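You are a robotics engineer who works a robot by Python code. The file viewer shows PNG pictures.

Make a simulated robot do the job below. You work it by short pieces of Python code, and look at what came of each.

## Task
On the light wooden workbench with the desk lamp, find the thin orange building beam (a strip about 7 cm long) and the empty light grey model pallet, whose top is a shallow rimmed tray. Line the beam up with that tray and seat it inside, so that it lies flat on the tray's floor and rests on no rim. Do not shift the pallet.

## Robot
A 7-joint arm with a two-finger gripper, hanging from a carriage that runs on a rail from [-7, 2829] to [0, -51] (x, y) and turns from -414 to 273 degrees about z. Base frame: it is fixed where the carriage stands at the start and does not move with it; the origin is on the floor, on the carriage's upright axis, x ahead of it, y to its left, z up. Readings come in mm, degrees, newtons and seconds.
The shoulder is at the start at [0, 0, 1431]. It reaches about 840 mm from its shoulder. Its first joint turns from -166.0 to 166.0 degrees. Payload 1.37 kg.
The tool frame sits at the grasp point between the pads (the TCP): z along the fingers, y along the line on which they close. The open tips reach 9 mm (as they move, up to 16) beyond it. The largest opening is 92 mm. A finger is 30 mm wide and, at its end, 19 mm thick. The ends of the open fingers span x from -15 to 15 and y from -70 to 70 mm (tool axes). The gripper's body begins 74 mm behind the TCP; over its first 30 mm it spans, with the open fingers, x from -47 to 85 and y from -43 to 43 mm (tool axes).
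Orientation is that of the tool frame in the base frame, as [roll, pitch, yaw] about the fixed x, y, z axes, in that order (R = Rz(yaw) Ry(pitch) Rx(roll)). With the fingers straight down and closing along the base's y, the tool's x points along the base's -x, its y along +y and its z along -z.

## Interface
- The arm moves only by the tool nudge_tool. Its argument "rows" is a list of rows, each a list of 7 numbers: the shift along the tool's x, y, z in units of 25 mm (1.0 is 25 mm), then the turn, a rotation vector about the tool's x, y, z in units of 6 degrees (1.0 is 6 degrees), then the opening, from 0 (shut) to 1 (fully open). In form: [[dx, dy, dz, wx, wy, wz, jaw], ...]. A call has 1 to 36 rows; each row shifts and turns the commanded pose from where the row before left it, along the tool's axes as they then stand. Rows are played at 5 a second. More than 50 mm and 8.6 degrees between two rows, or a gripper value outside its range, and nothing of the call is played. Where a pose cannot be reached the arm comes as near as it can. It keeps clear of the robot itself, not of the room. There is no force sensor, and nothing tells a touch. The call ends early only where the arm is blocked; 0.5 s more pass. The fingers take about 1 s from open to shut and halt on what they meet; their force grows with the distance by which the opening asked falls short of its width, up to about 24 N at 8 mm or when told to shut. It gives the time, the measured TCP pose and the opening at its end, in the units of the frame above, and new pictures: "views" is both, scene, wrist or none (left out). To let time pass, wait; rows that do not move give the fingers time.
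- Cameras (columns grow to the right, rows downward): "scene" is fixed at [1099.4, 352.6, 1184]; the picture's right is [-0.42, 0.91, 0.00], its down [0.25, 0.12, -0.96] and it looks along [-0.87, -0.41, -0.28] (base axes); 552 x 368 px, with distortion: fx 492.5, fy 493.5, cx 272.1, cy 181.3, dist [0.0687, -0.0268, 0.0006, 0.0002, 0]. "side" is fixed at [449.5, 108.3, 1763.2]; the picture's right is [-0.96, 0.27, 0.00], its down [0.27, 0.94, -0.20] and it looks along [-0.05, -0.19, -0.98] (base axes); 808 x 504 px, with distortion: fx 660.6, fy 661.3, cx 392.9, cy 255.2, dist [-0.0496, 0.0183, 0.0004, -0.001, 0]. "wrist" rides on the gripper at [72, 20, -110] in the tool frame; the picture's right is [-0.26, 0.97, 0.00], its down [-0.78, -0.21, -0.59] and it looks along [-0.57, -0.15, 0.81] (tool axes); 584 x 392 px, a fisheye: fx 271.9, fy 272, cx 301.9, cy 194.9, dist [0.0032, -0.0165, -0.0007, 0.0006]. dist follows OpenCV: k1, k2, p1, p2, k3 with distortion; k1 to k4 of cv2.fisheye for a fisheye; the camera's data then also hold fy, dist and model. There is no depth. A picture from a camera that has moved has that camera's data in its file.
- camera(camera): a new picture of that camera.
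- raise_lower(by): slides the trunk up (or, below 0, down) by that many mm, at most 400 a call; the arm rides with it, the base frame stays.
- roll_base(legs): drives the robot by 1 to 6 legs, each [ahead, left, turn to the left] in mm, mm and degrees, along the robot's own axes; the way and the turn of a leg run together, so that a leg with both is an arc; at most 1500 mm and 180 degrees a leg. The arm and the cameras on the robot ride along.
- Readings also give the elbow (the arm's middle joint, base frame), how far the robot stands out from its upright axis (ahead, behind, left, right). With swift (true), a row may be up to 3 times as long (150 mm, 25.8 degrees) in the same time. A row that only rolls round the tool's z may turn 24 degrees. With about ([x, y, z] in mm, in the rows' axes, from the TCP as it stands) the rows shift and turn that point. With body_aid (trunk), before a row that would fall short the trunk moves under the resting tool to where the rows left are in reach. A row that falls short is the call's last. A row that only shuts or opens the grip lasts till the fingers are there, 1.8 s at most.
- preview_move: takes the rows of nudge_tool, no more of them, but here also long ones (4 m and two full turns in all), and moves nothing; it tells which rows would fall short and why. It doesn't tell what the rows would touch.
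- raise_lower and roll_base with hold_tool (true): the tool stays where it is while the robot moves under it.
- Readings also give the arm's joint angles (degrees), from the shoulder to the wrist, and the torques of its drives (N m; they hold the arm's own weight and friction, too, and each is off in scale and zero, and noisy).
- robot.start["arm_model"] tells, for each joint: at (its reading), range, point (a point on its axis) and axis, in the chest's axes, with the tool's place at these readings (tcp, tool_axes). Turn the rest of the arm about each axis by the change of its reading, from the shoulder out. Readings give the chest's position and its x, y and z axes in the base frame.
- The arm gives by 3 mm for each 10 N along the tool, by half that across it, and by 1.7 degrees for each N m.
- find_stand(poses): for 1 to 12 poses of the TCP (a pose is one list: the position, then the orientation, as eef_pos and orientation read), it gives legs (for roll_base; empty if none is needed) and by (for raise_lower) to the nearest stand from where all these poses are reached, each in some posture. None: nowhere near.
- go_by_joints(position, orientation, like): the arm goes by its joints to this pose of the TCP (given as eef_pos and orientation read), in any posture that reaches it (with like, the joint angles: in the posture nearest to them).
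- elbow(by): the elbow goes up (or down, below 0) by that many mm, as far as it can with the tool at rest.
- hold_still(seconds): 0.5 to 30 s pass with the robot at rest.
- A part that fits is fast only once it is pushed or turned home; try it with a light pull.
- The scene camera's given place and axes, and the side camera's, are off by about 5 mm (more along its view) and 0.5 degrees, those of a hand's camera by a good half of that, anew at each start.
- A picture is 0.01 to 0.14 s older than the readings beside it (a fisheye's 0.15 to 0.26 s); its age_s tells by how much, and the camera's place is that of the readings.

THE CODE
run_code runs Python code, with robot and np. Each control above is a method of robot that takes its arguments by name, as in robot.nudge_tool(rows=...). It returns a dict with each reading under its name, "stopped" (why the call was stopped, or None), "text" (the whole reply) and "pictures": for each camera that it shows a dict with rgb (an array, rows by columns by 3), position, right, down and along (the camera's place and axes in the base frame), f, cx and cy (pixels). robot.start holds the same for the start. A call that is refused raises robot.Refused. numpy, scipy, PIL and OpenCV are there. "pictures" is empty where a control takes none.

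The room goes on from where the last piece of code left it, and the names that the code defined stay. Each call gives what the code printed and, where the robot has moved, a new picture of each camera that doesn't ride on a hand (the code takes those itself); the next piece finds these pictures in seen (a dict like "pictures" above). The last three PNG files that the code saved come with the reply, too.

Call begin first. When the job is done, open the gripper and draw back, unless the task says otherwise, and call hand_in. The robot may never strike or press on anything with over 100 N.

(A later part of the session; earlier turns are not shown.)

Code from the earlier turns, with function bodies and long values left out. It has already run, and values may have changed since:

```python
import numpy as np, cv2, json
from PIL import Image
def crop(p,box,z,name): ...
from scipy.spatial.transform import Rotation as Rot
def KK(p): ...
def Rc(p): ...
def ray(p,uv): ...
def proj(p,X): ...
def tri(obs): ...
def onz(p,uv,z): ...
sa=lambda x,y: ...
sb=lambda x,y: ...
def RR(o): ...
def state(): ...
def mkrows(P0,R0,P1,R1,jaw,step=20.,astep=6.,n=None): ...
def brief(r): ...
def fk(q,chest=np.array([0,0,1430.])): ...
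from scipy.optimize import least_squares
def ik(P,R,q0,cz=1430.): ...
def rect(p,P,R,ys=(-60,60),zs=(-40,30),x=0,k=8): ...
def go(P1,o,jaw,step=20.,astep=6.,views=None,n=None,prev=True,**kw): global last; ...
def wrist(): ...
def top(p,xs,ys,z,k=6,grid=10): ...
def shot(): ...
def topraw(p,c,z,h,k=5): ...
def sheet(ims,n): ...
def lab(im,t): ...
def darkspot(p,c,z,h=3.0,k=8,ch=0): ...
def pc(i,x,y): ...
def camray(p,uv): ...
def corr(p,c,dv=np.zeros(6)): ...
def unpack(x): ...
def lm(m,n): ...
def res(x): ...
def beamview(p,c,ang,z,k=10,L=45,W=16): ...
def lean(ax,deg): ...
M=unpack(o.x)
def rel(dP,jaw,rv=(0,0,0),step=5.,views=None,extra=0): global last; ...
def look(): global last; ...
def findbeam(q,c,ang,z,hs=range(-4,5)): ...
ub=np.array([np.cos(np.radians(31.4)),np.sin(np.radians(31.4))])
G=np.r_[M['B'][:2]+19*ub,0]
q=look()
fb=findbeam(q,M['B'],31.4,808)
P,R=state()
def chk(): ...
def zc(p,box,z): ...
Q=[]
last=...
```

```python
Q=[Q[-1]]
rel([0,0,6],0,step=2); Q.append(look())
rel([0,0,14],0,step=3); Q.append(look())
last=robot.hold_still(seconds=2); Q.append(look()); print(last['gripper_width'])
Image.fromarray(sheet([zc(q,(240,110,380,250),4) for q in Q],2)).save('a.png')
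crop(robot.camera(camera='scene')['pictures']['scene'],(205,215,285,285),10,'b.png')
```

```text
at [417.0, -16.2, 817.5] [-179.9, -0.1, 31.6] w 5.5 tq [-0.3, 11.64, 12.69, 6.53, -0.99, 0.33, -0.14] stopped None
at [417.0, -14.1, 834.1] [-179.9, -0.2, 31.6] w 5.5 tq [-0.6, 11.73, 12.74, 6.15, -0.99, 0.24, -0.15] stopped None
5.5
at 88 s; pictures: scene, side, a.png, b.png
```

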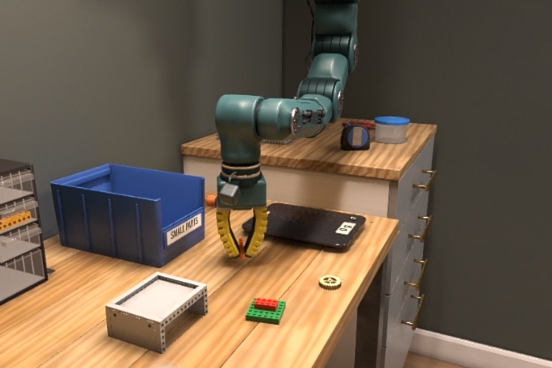

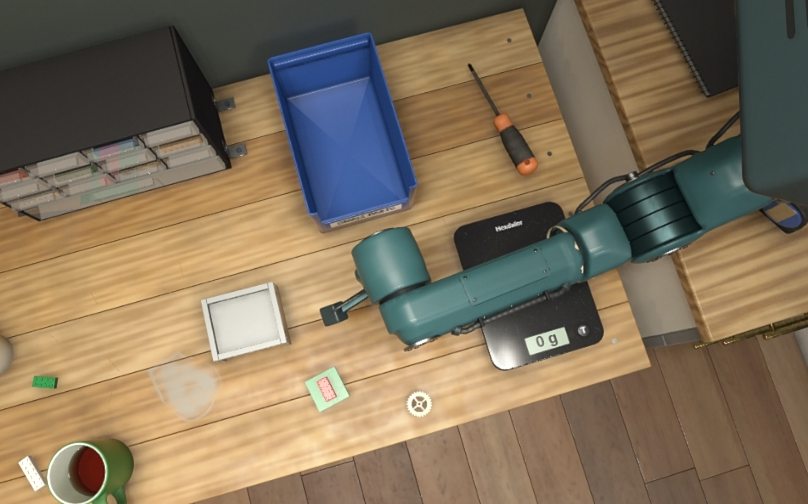

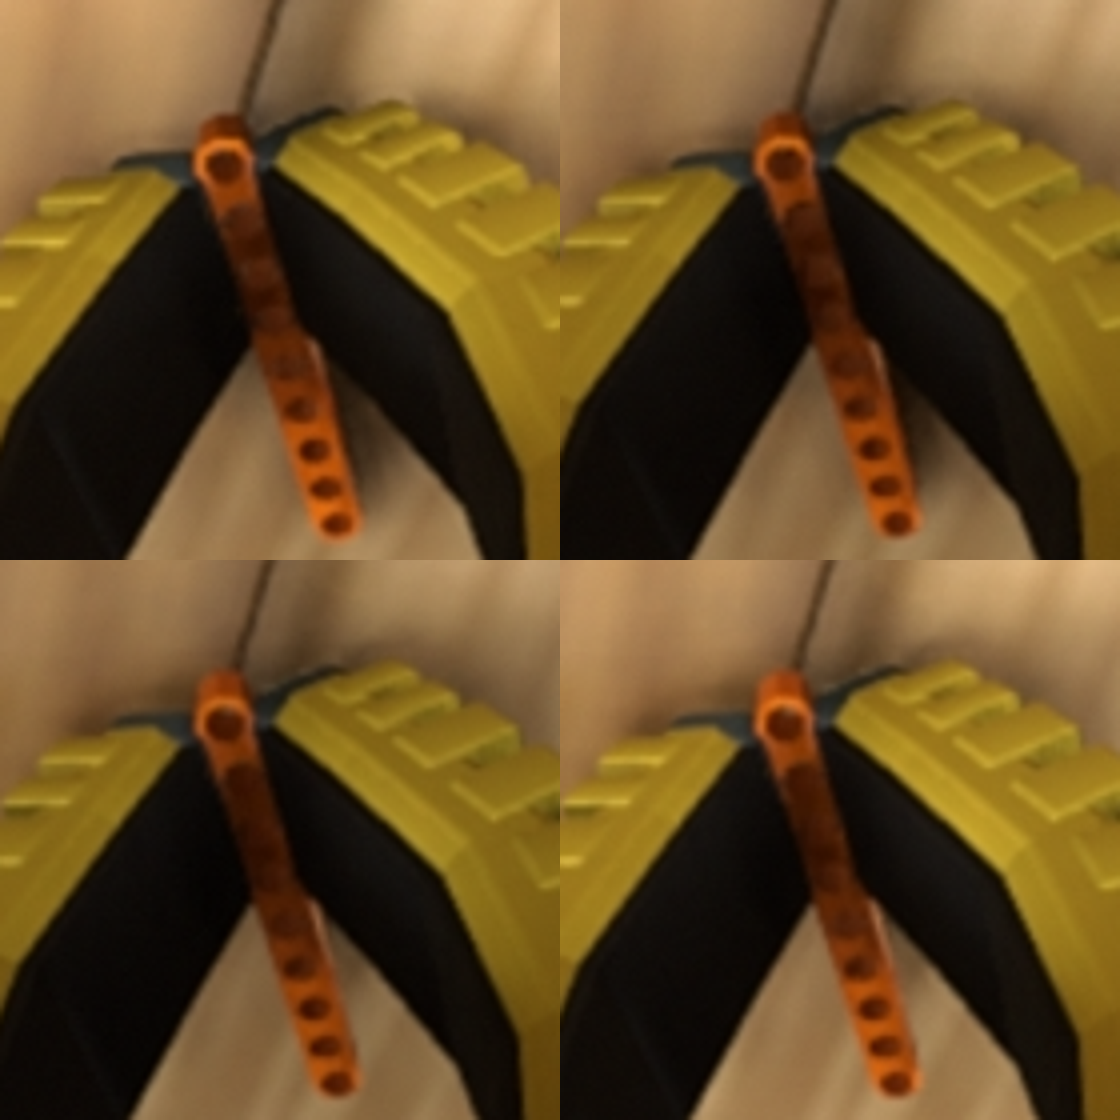

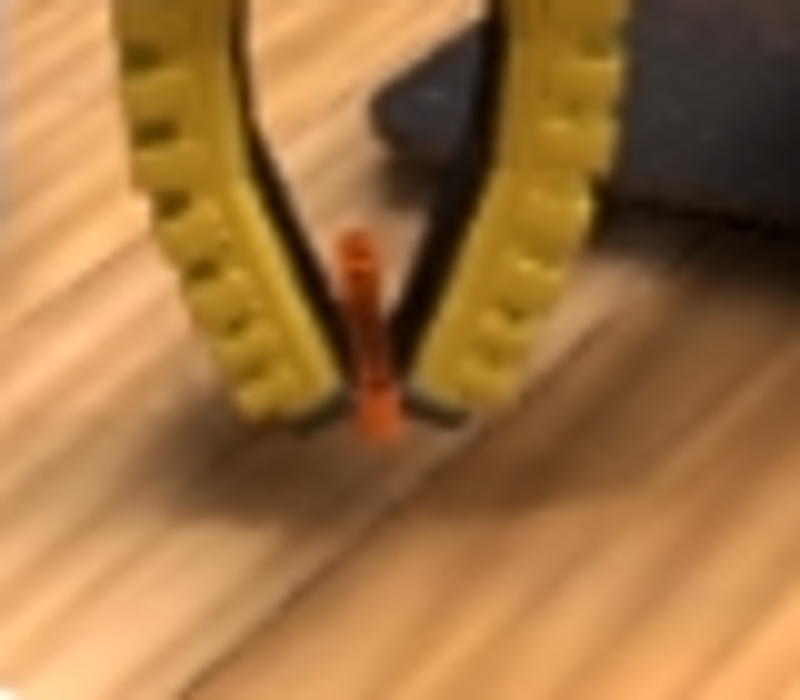

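```python
Qh=Q[-1]
go([470,0,875],[180,0,31.6],0,step=8)
go([480,0,875],[180,0,105],0,astep=4)
go([490,-10,875],[180,0,179],0,astep=4); brief(last)
q=look()
Image.fromarray(sheet([zc(a,(240,110,380,250),4) for a in (Qh,q)],2)).save('a.png')
for cz in [1290,1250,1200,1150,1120]:
    for Pq in ([500,-31,875.],[540,-31,875.],[605,-31,875.],[605,-31,852.]):
        qq,e=ik(np.array(Pq),RR([180,0,179]),[0,30,40,25,0,-100,0],cz); print(cz,Pq,qq,round(e,1),fk(qq,np.array([0,0,cz]))[2][2:4].ravel())
```

```text
at [469.0, -2.5, 873.8] [-179.9, -0.1, 31.6] w 5.5 err [-1.  -2.5 -1.2] stopped None
at [480.7, 2.2, 876.3] [-179.7, 0.4, 104.8] w 5.5 err [0.7 2.2 1.3] stopped None
at [490.4, -12.0, 873.1] [179.9, 0.0, 178.9] w 5.5 err [ 0.4 -2.  -1.9] stopped None
{'t': 98.9, 'eef_pos': [490.4, -12.0, 873.1], 'orientation': [179.9, 0.0, 178.9], 'gripper_width': 5.5, 'joint angles': [-5.7, 16.6, 40.0, 41.7, 0.1, -98.2, 6.8], 'joint torques': [-0.14, 15.66, 13.63, 6.2, -1.01, 0.29, -0.23], 'elbow': [194.2, 19.4, 1091.3], 'chest position': [0.2, -0.3, 1296.4], 'stopped': None}
1290 [500, -31, 875.0] [ -3.38  18.33  45.    32.46   0.   -95.8    4.38] 0.0 [  48.94    2.94 1142.1   203.76   12.04 1103.46]
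1290 [540, -31, 875.0] [ -3.13  34.9   32.22  22.7    0.   -89.83   4.13] 0.0 [  89.03    4.91 1162.23  246.1    13.45 1133.92]
1290 [605, -31, 875.0] [ -2.99  72.08 -12.67  19.51  -0.15 -76.81   4.03] 19.3 [ 148.05    7.79 1242.07  299.92   15.68 1192.9 ]
1290 [605, -31, 852.0] [ -3.06  70.   -12.67  19.5   -0.19 -74.1    4.11] 25.5 [ 146.22    7.85 1236.74  296.21   15.82 1182.11]
1250 [500, -31, 875.0] [  -3.38   17.86   49.26   34.56    0.   -101.68    4.38] 0.0 [  47.71    2.86 1101.7   204.74   12.09 1073.38]
1250 [540, -31, 875.0] [ -3.13  33.22  38.03  24.69   0.   -95.94   4.13] 0.0 [  85.24    4.7  1119.66  243.93   13.33 1102.74]
1250 [605, -31, 875.0] [ -2.9   75.73 -12.67  19.52  -0.08 -81.44   3.91] 10.3 [ 150.81    7.68 1211.61  305.52   15.47 1172.25]
1250 [605, -31, 852.0] [ -2.95  73.62 -12.67  19.51  -0.11 -78.79   3.97] 15.3 [ 149.29    7.74 1206.08  302.44   15.59 1161.04]
1200 [500, -31, 875.0] [  -3.38   19.     53.5    35.92    0.   -108.42    4.38] 0.0 [  50.66    3.04 1052.68  209.64   12.38 1039.24]
1200 [540, -31, 875.0] [  -3.13   33.48   43.12   26.12    0.   -102.72    4.13] 0.0 [  85.85    4.74 1070.06  245.43   13.42 1068.05]
1200 [605, -31, 875.0] [ -2.81  80.36 -12.65  19.53  -0.01 -87.02   3.81] 2.0 [ 153.43    7.58 1173.94  310.83   15.27 1147.25]
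1200 [605, -31, 852.0] [ -2.85  78.23 -12.66  19.53  -0.04 -84.49   3.85] 5.4 [ 152.35    7.62 1168.23  308.63   15.35 1135.65]
1150 [500, -31, 875.0] [  -3.38   21.89   56.72   35.91    0.   -114.53    4.38] 0.0 [  57.99    3.47 1005.43  217.51   12.85 1009.01]
1150 [540, -31, 875.0] [  -3.13   35.87   46.47   26.38    0.   -108.72    4.13] 0.0 [  91.17    5.03 1023.75  250.15   13.67 1037.72]
1150 [605, -31, 875.0] [ -2.79  74.22   3.82  16.53   0.   -94.58   3.79] 0.0 [ 149.76    7.35 1107.65  309.39   15.09 1109.66]
1150 [605, -31, 852.0] [ -2.79  76.28  -2.41  17.42   0.   -91.3    3.79] 0.0 [ 151.19    7.42 1113.07  310.54   15.14 1103.44]
1120 [500, -31, 875.0] [  -3.38   23.28   64.79   26.92    0.   -115.      4.38] 0.0 [  61.5     3.68  976.89  218.25   12.89 1006.7 ]
1120 [540, -31, 875.0] [  -3.13   38.2    47.75   26.01    0.   -111.97    4.13] 0.0 [  96.23    5.3   997.57  254.02   13.89 1021.57]
1120 [605, -31, 875.0] [ -2.79  74.69   7.27  16.1    0.   -98.07   3.79] 0.0 [ 150.11    7.36 1078.89  309.23   15.08 1091.82]
1120 [605, -31, 852.0] [ -2.79  74.11   4.95  16.4    0.   -95.46   3.79] 0.0 [ 149.68    7.34 1077.35  309.25   15.08 1082.19]
at 99 s; pictures: scene, side, a.png
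```

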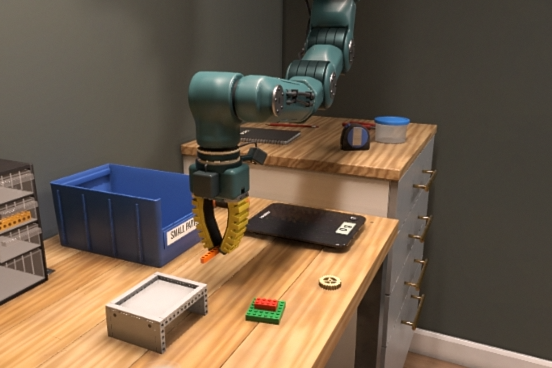

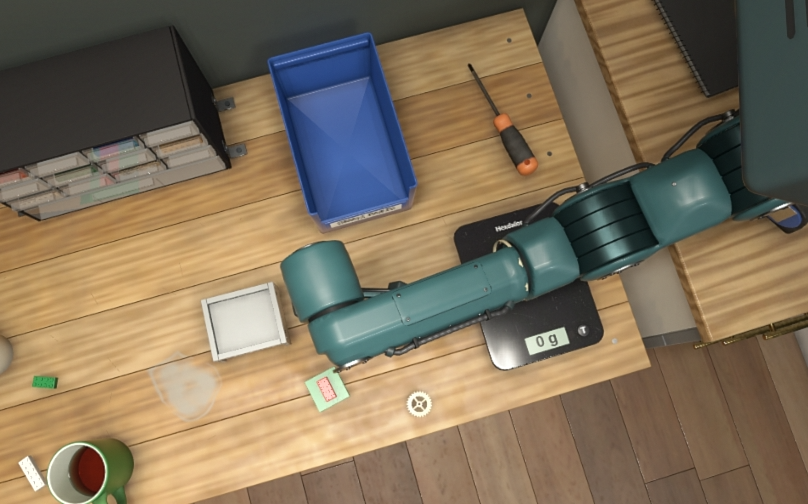

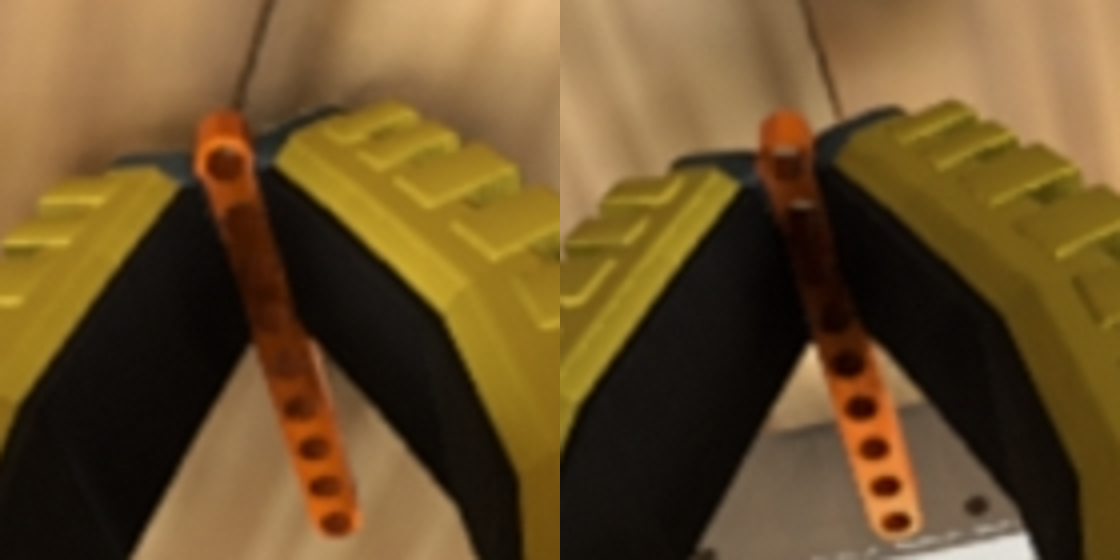

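```python
go([510,-25,890],[180,0,179],0,step=8)
for k in range(2):
    last=robot.raise_lower(by=-50,hold_tool=True); brief(last); print('reach' in last['text'])
```

```text
at [511.5, -24.7, 889.7] [179.9, 0.0, 179.2] w 5.5 err [ 1.5  0.3 -0.3] stopped None
{'t': 102.2, 'eef_pos': [512.0, -24.7, 889.7], 'orientation': [179.9, 0.0, 179.2], 'gripper_width': 5.5, 'joint angles': [-3.9, 23.6, 40.2, 41.5, 0.1, -105.3, 4.7], 'joint torques': [-0.07, 17.04, 13.67, 6.5, -0.97, 0.32, -0.13], 'elbow': [218.0, 16.4, 1070.9], 'chest position': [-0.0, 0.2, 1249.8], 'stopped': None}
False
{'t': 104.9, 'eef_pos': [511.9, -24.7, 889.5], 'orientation': [179.9, 0.0, 179.2], 'gripper_width': 5.5, 'joint angles': [-3.9, 25.2, 42.2, 43.9, 0.1, -111.4, 4.7], 'joint torques': [-0.22, 17.32, 14.12, 6.6, -0.92, 0.23, -0.18], 'elbow': [221.7, 16.1, 1037.8], 'chest position': [-0.4, -0.7, 1207.5], 'stopped': None}
False
at 105 s; pictures: scene, side
```

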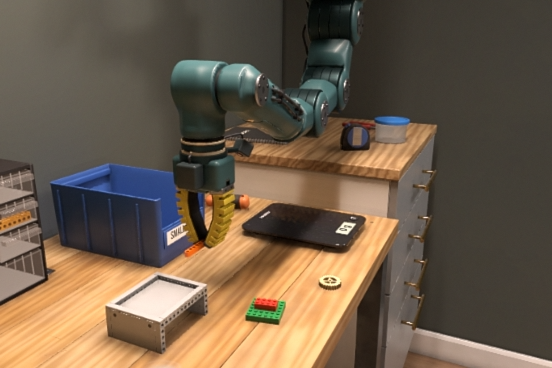

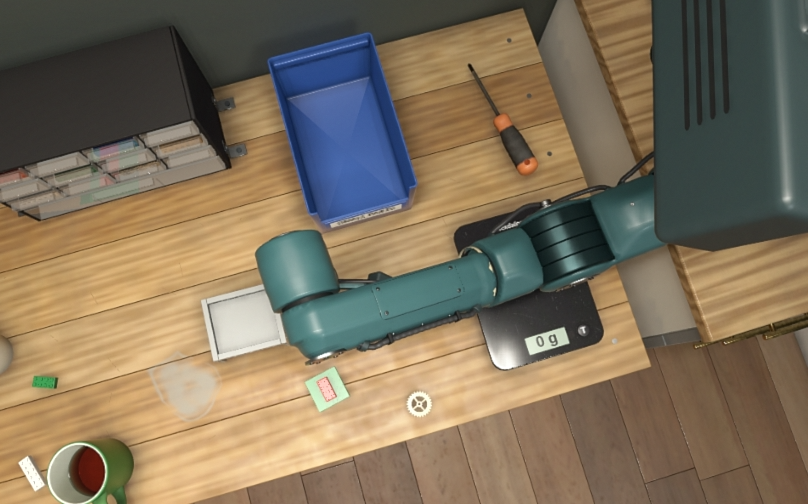

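```python
go([560,-31,890],[180,0,179.1],0,step=8); brief(last)
for k in range(2):
    last=robot.raise_lower(by=-45,hold_tool=True); brief(last); print('reach' in last['text'])
P,R=state()
for x in [600,605,608]:
    for z in [870,851]:
        print(x,z,robot.preview_move(rows=mkrows(P,R,[x,-31,z],RR([180,0,179.1]),0,step=5))['text'])
q=look(); crop(q,(180,60,440,290),4,'a.png')
```

```text
at [559.0, -31.1, 889.6] [179.9, -0.1, 179.2] w 5.5 err [-1.  -0.1 -0.4] stopped None
{'t': 106.7, 'eef_pos': [559.0, -31.1, 889.6], 'orientation': [179.9, -0.1, 179.2], 'gripper_width': 5.5, 'joint angles': [-2.9, 43.5, 30.0, 30.8, 0.1, -104.5, 3.7], 'joint torques': [-0.3, 18.93, 14.07, 7.22, -0.98, 0.32, -0.18], 'elbow': [265.4, 14.3, 1074.1], 'chest position': [0.6, -0.8, 1198.6], 'stopped': None}
{'t': 108.0, 'eef_pos': [559.5, -31.5, 890.3], 'orientation': [179.9, 0.0, 179.2], 'gripper_width': 5.5, 'joint angles': [-2.9, 45.7, 31.5, 32.6, 0.1, -109.8, 3.7], 'joint torques': [-0.51, 19.43, 13.4, 6.42, -0.93, 0.37, -0.18], 'elbow': [270.2, 16.1, 1048.7], 'chest position': [0.6, -0.5, 1156.1], 'stopped': None}
False
{'t': 109.7, 'eef_pos': [559.7, -31.5, 890.2], 'orientation': [179.9, 0.1, 179.2], 'gripper_width': 5.5, 'joint angles': [-2.9, 49.3, 31.7, 33.4, 0.1, -114.4, 3.7], 'joint torques': [-0.36, 20.06, 13.35, 6.34, -0.94, 0.19, -0.18], 'elbow': [278.0, 13.5, 1027.2], 'chest position': [-1.0, -0.0, 1116.1], 'stopped': None}
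False
600 870 every row is in reach
600 851 every row is in reach
605 870 every row is in reach
605 851 every row is in reach
608 870 every row is in reach
608 851 every row is in reach
at 110 s; pictures: scene, side, a.png
```

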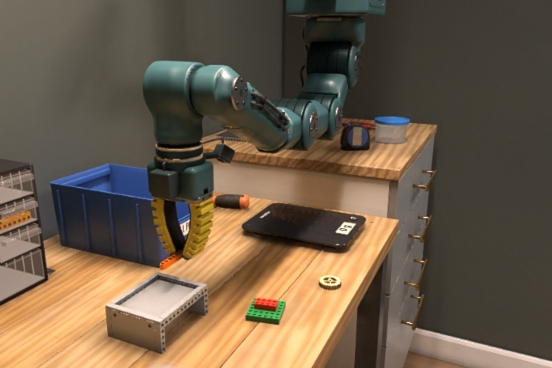

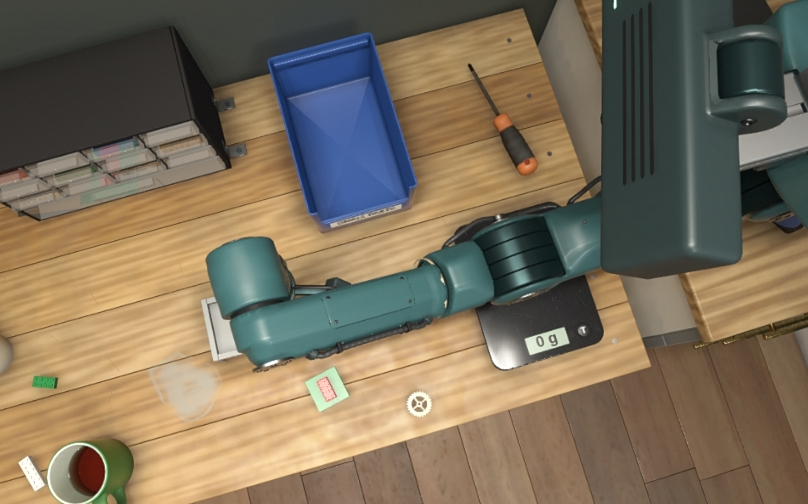

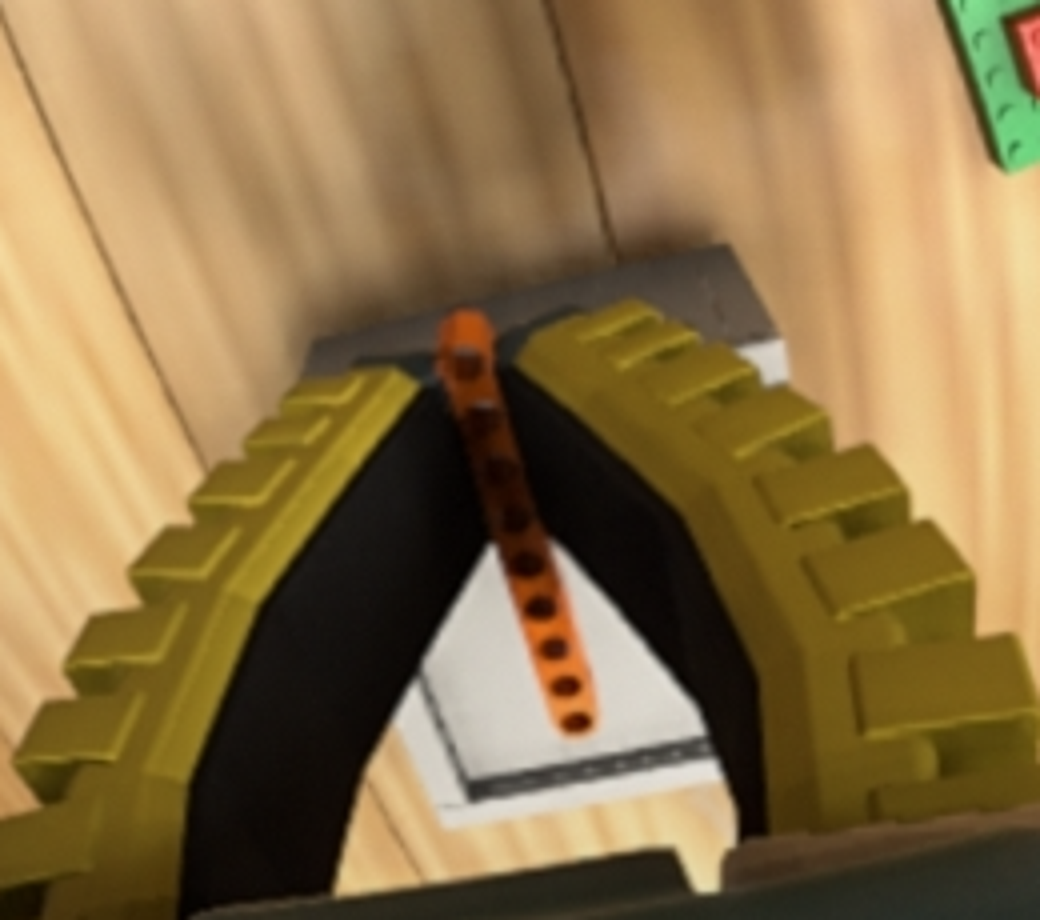

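```python
go([605,-31,874],[180,0,179.1],0,step=5); brief(last)
def palpts(inset,z):
    cx,cy,_,t,L,W=M['pal'];t=np.radians(t)
    return np.array([[cx+sx*(L/2-inset)*np.cos(t)-sy*(W/2-inset)*np.sin(t),cy+sx*(L/2-inset)*np.sin(t)+sy*(W/2-inset)*np.cos(t),z] for sx,sy in [(-1,1),(1,1),(1,-1),(-1,-1),(-1,1)]])
def overlay(q,polys,box,z):
    im=zc(q,box,z).copy()
    for pl,col in polys:
        pts=np.vstack([np.linspace(a,b,12) for a,b in zip(pl[:-1],pl[1:])]);uv=(proj(q,pts)+.5-box[:2])*z-.5
        for a in uv: cv2.circle(im,(int(round(a[0])),int(round(a[1]))),1,col,-1)
    return im
def held(q):
    P,R=state();out=[]
    for x in [-50,-42,-34,-26,14]:
        c=P+R.apply([x,-1,6.3]);X,v,ok=darkspot(q,c[:2],c[2],h=3); out.append(R.inv().apply(X-P))
    return np.array(out)
q=look(); print(held(q))
zp=M['pal'][2]
Image.fromarray(overlay(q,[(palpts(0,zp),(255,0,0)),(palpts(7.6,zp),(0,160,0)),(palpts(0,800),(0,0,255))],(180,40,440,290),4)).save('a.png')
crop(robot.camera(camera='scene')['pictures']['scene'],(90,230,230,360),7,'b.png')
print(palpts(7.6,zp))
```

```text
at [604.0, -31.9, 875.2] [179.9, -0.1, 179.2] w 5.5 err [-1.  -0.9  1.2] stopped None
{'t': 112.6, 'eef_pos': [604.0, -31.9, 875.2], 'orientation': [179.9, -0.1, 179.2], 'gripper_width': 5.5, 'joint angles': [-2.7, 74.2, 6.5, 17.2, 0.1, -97.9, 3.4], 'joint torques': [-0.18, 21.6, 14.04, 6.9, -0.96, 0.26, -0.17], 'elbow': [308.4, 15.4, 1091.9], 'chest position': [-1.1, -0.4, 1124.4], 'stopped': None}
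[[-48.61   0.36   6.3 ]
 [-40.61   0.11   6.3 ]
 [-32.73   0.11   6.3 ]
 [-24.62  -0.64   6.3 ]
 [ 16.46  -4.03   6.29]]
[[582.49   5.55 845.45]
 [670.82   4.1  845.45]
 [669.63 -68.05 845.45]
 [581.31 -66.6  845.45]
 [582.49   5.55 845.45]]
at 113 s; pictures: scene, side, a.png, b.png
```

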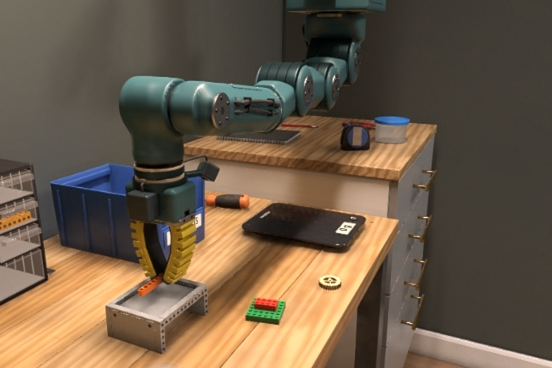

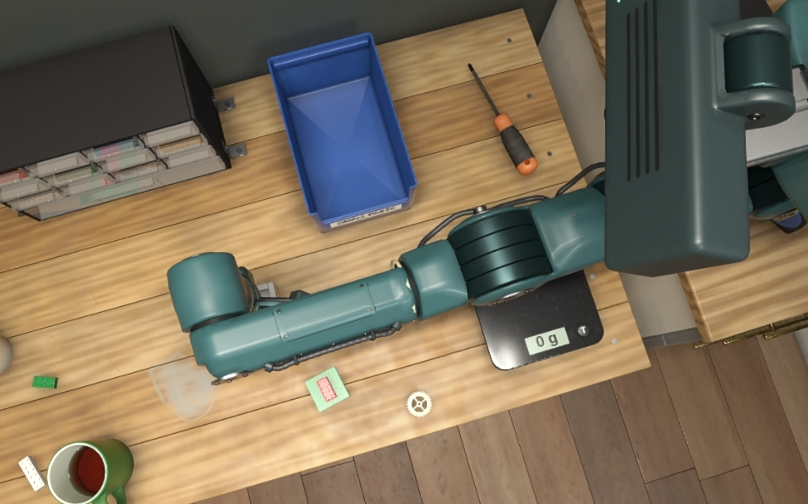

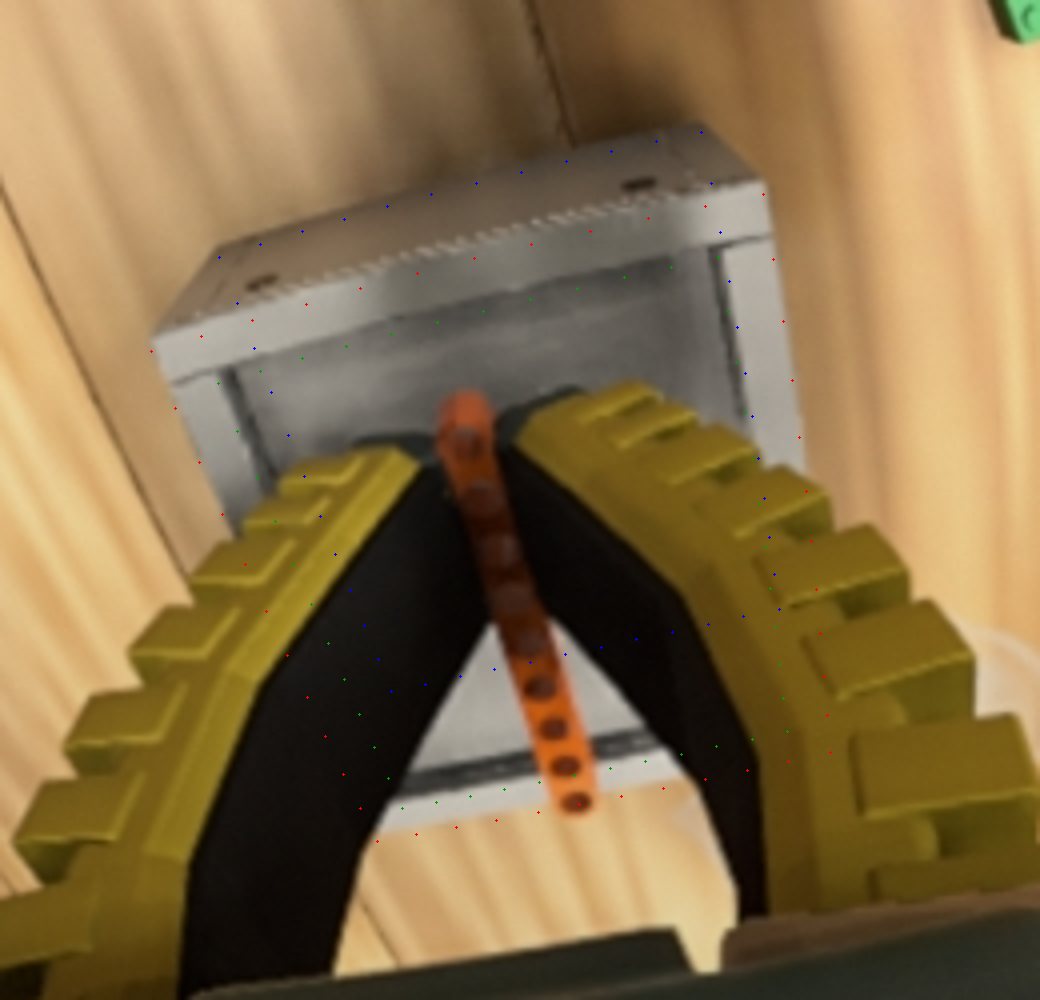

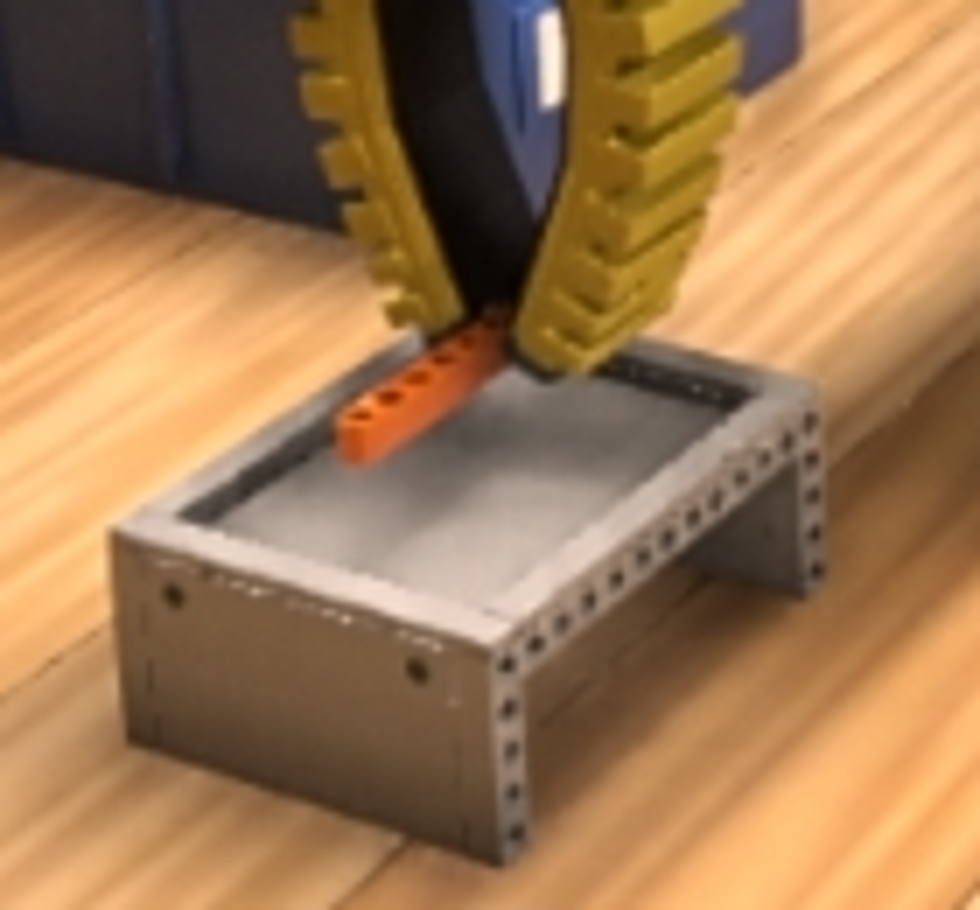

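```python
def px(x,y,box=(180,40),z=4): return ((x+.5)/z-.5+box[0],(y+.5)/z-.5+box[1])
P,R=state()
zt_=(P+R.apply([0,0,6.3]))[2]
hn,hf=onz(q,px(467,442),zt_),onz(q,px(576,802),zt_)
print('holes',hn,hf,np.linalg.norm(hf-hn),np.degrees(np.arctan2(*(hf-hn)[[1,0]])),R.inv().apply([hn-P,hf-P]))
def palfit(q,pts):
    o0,o1,o2=palpts(0,zp),palpts(7.6,zp),palpts(0,800.3)
    m={'oL':o0[3],'oR':o0[0],'iL':o1[3],'iR':o1[0],'bL':o2[3],'bR':o2[0],'fL':o1[2],'fR':o1[1]};c=M['pal'][:3]
    f=lambda x:np.concatenate([proj(q,Rot.from_euler('z',x[3],degrees=True).apply(m[k]-c)+c+x[:3])[0]-uv for k,uv in pts.items()])
    o=least_squares(f,np.zeros(4));return o.x,np.abs(o.fun).max()
print(palfit(q,dict(oL=px(153,338),oR=px(766,179),iL=px(222,369),iR=px(709,247),bL=px(218,246),bR=px(703,119))))
rel([2,0.5,-10],0,rv=(0,0,-1.5),step=2.5)
q=look(); brief(last)
Image.fromarray(overlay(q,[(palpts(0,zp),(255,0,0)),(palpts(7.6,zp),(0,160,0))],(180,40,440,290),4)).save('a.png')
crop(robot.camera(camera='scene')['pictures']['scene'],(90,230,230,360),7,'b.png')
```

```text
holes [589.46 -31.43 869.1 ] [652.92 -32.61 869.1 ] 63.47320976069174 -1.0677701892299398 [[ 14.95   0.25   6.3 ]
 [-48.52  -0.04   6.3 ]]
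(array([-1.5 ,  0.48, -1.52,  0.01]), np.float64(2.004987496222327))
at [606.6, -32.4, 864.5] [180.0, 0.0, 177.7] w 5.5 tq [-0.55, 21.85, 14.31, 7.01, -0.95, 0.23, -0.19] stopped None
{'t': 115.1, 'eef_pos': [606.5, -32.4, 864.3], 'orientation': [180.0, 0.0, 177.7], 'gripper_width': 5.5, 'joint angles': [-2.7, 75.8, 3.5, 16.6, 0.1, -95.9, 5.0], 'joint torques': [-0.24, 22.19, 13.89, 6.96, -1.03, 0.33, -0.16], 'elbow': [311.1, 15.4, 1093.6], 'chest position': [-0.9, -0.4, 1124.4], 'stopped': None}
at 115 s; pictures: scene, side, a.png, b.png
```

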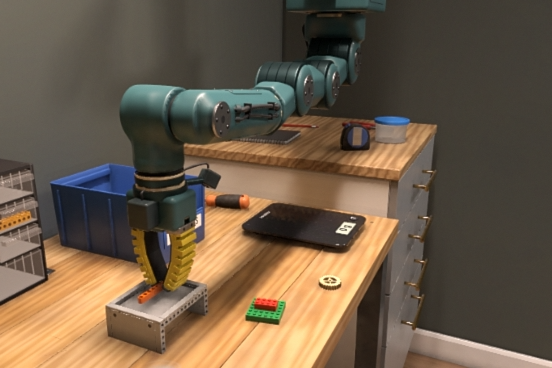

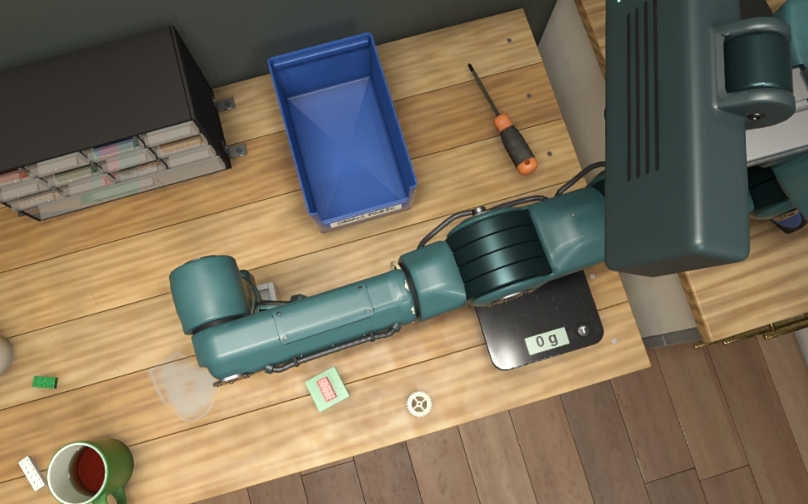

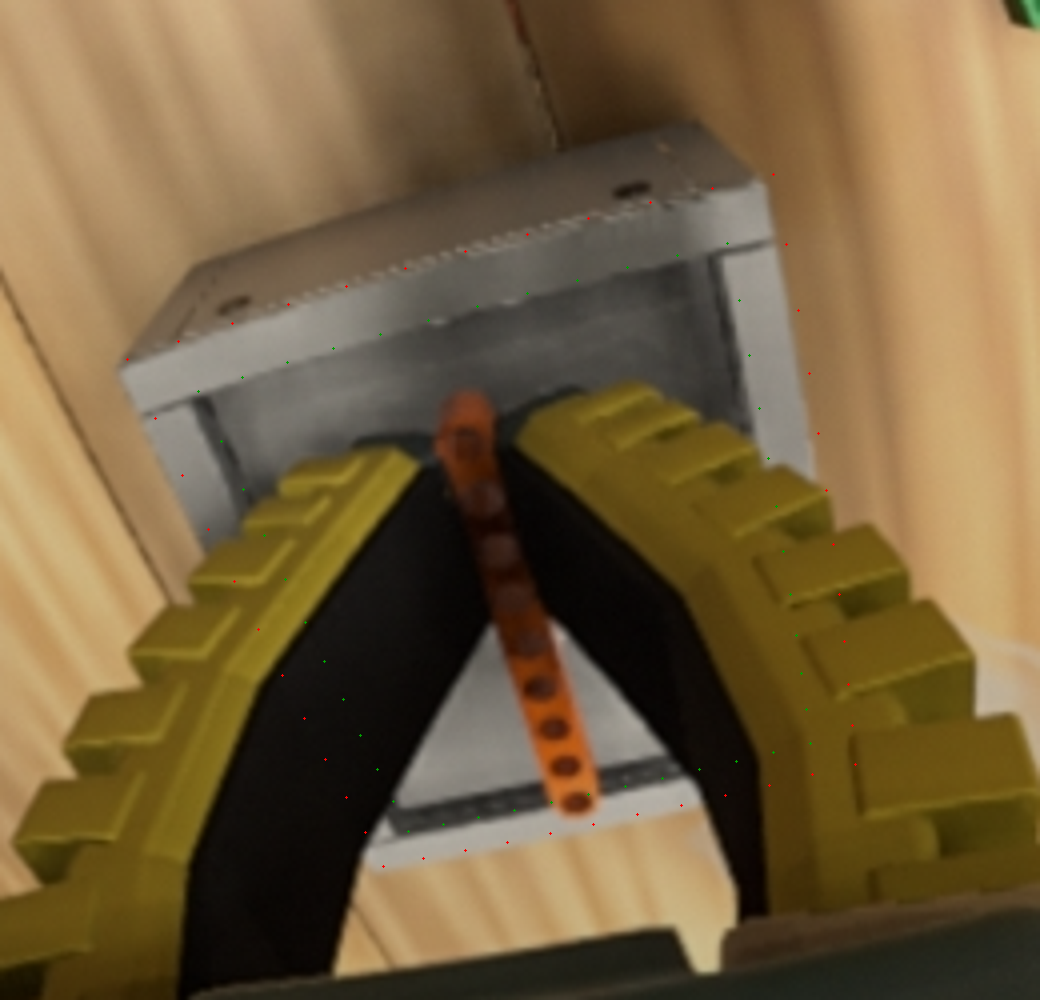

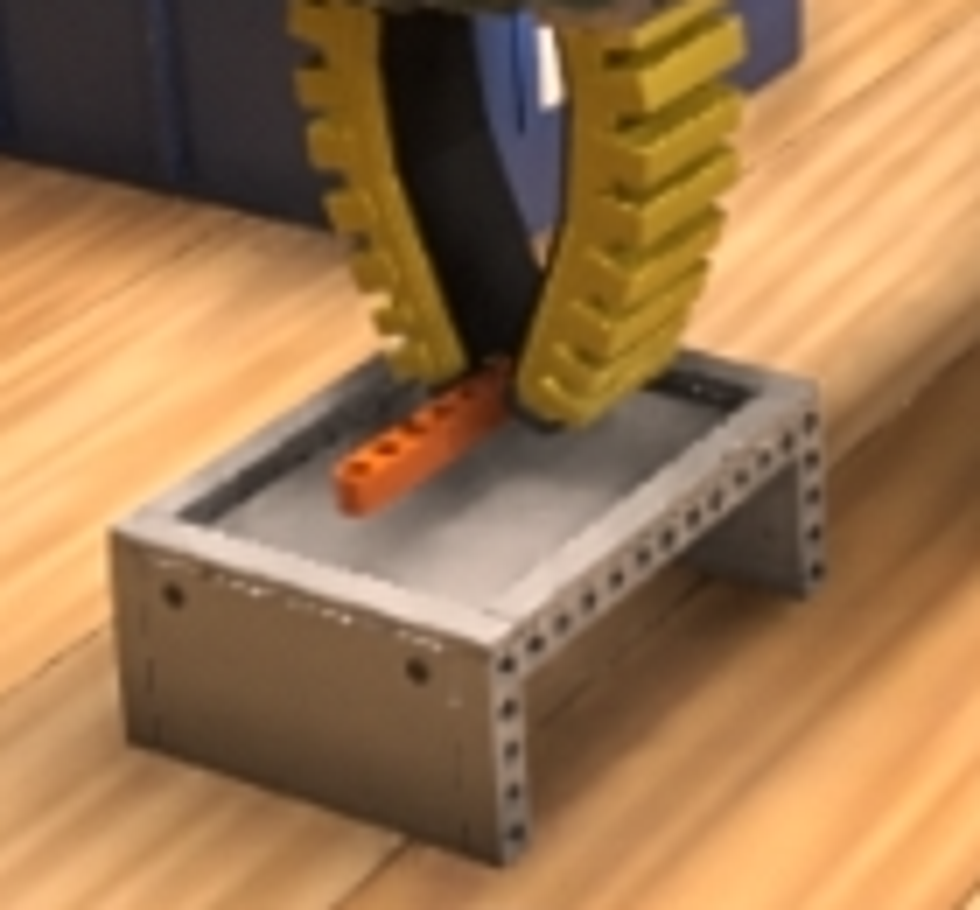

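```python
print(palfit(q,dict(oL=px(120,369),oR=px(765,182),iL=px(193,401),iR=px(708,255),bL=px(193,268),bR=px(694,118),fL=px(401,838))))
rel([0.5,0.5,-7],0,rv=(0,0,1.4),step=1.8)
q=look(); brief(last)
Image.fromarray(overlay(q,[(palpts(0,zp),(255,0,0)),(palpts(7.6,zp),(0,160,0))],(180,40,440,290),4)).save('a.png')
crop(robot.camera(camera='scene')['pictures']['scene'],(90,230,230,360),7,'b.png')
```

```text
(array([ 0.9 , -1.7 , -0.09,  0.17]), np.float64(1.5353466295510998))
at [607.2, -31.8, 856.6] [179.8, 0.0, 178.7] w 5.5 tq [-0.16, 21.97, 13.97, 6.37, -1.03, 0.31, -0.25] stopped None
{'t': 116.8, 'eef_pos': [607.1, -31.8, 856.5], 'orientation': [179.8, 0.0, 178.7], 'gripper_width': 5.5, 'joint angles': [-2.7, 77.7, 0.4, 16.1, 0.1, -94.1, 4.0], 'joint torques': [-0.42, 21.49, 14.1, 6.59, -0.97, 0.29, -0.21], 'elbow': [311.4, 14.9, 1094.0], 'chest position': [-0.9, -0.4, 1124.4], 'stopped': None}
at 117 s; pictures: scene, side, a.png, b.png
```

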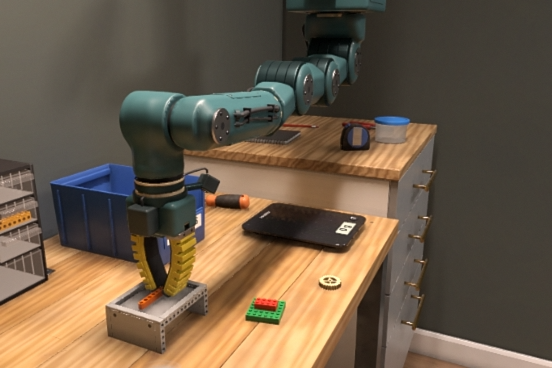

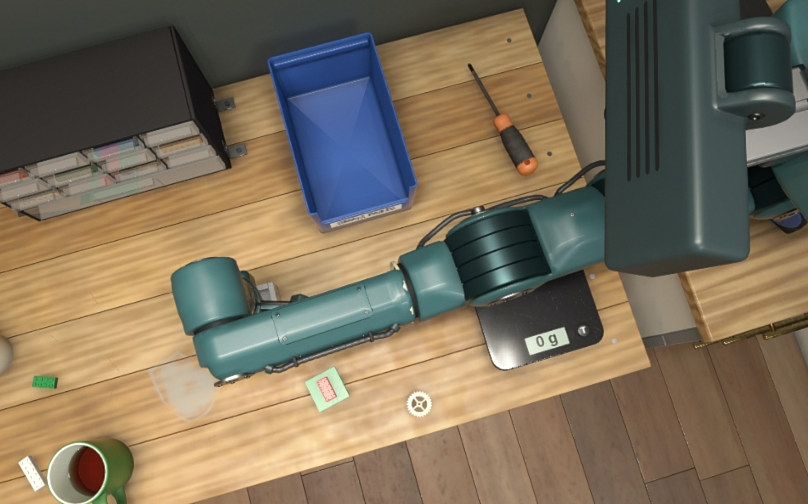

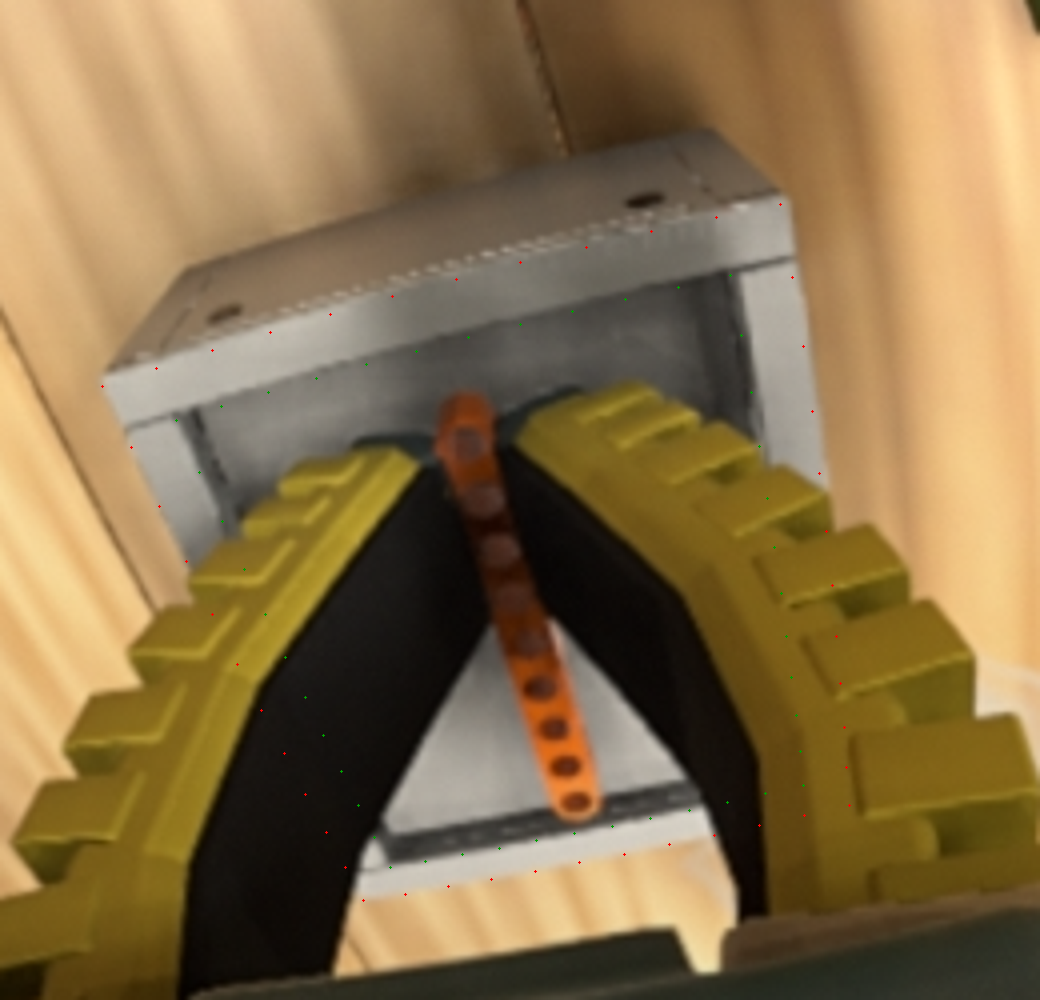

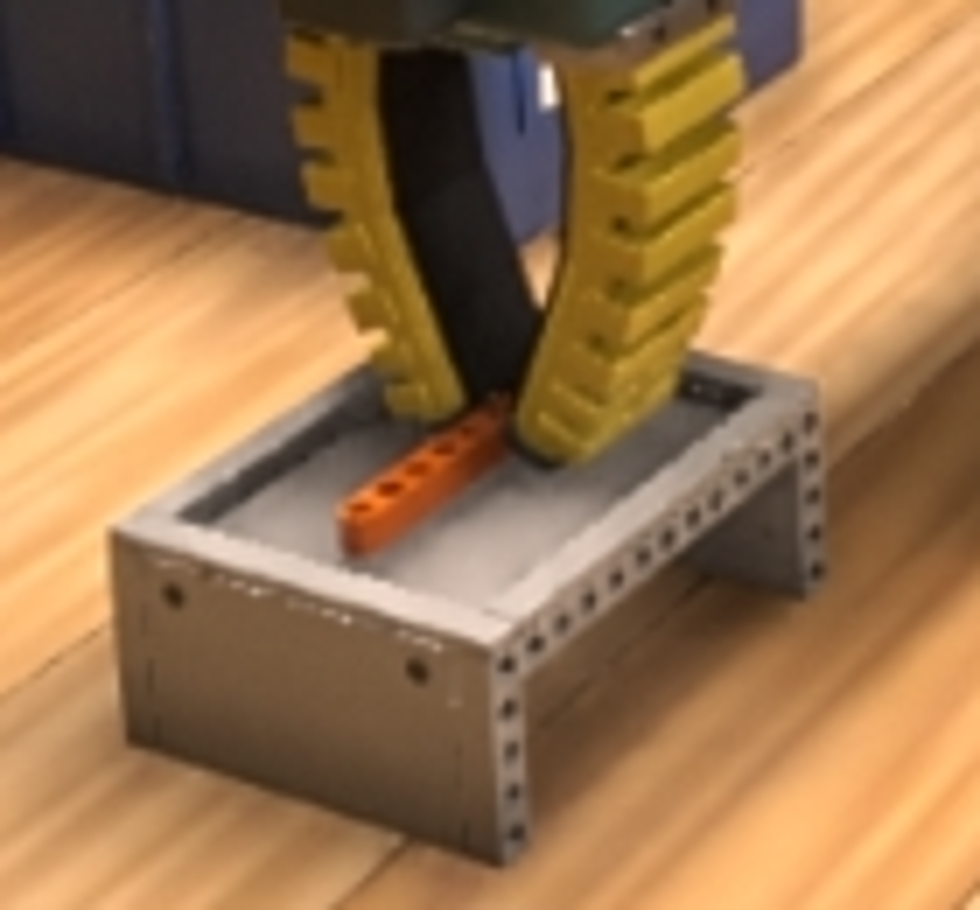

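```python
d,e=palfit(q,dict(oL=px(105,378),oR=px(789,196),iL=px(181,409),iR=px(736,270),bL=px(187,272),bR=px(708,127),fL=px(389,861)))
P,R=state(); gap=P[2]-14.3-(zp+d[2]-7.4); print(d,e,'gap',gap)
rel([0,0,-min(3.5,gap-1.4)],0,step=1.0)
q=look(); brief(last)
Image.fromarray(overlay(q,[(palpts(0,zp),(255,0,0)),(palpts(7.6,zp),(0,160,0))],(180,40,440,290),4)).save('a.png')
crop(robot.camera(camera='scene')['pictures']['scene'],(90,230,230,360),7,'b.png')
```

```text
[-0.84  0.71 -0.15 -0.17] 1.1647161691564634 gap 4.307797758480888
at [606.6, -30.8, 854.3] [179.8, -0.1, 178.7] w 5.5 tq [-0.26, 22.39, 14.54, 6.69, -0.98, 0.37, -0.22] stopped None
{'t': 118.0, 'eef_pos': [606.8, -30.8, 854.5], 'orientation': [179.8, 0.0, 178.7], 'gripper_width': 5.5, 'joint angles': [-2.7, 77.7, 0.0, 16.1, 0.1, -93.8, 4.0], 'joint torques': [0.03, 22.05, 14.09, 6.62, -1.01, 0.29, -0.21], 'elbow': [311.1, 15.4, 1094.7], 'chest position': [-0.9, -0.4, 1124.4], 'stopped': None}
at 118 s; pictures: scene, side, a.png, b.png
```

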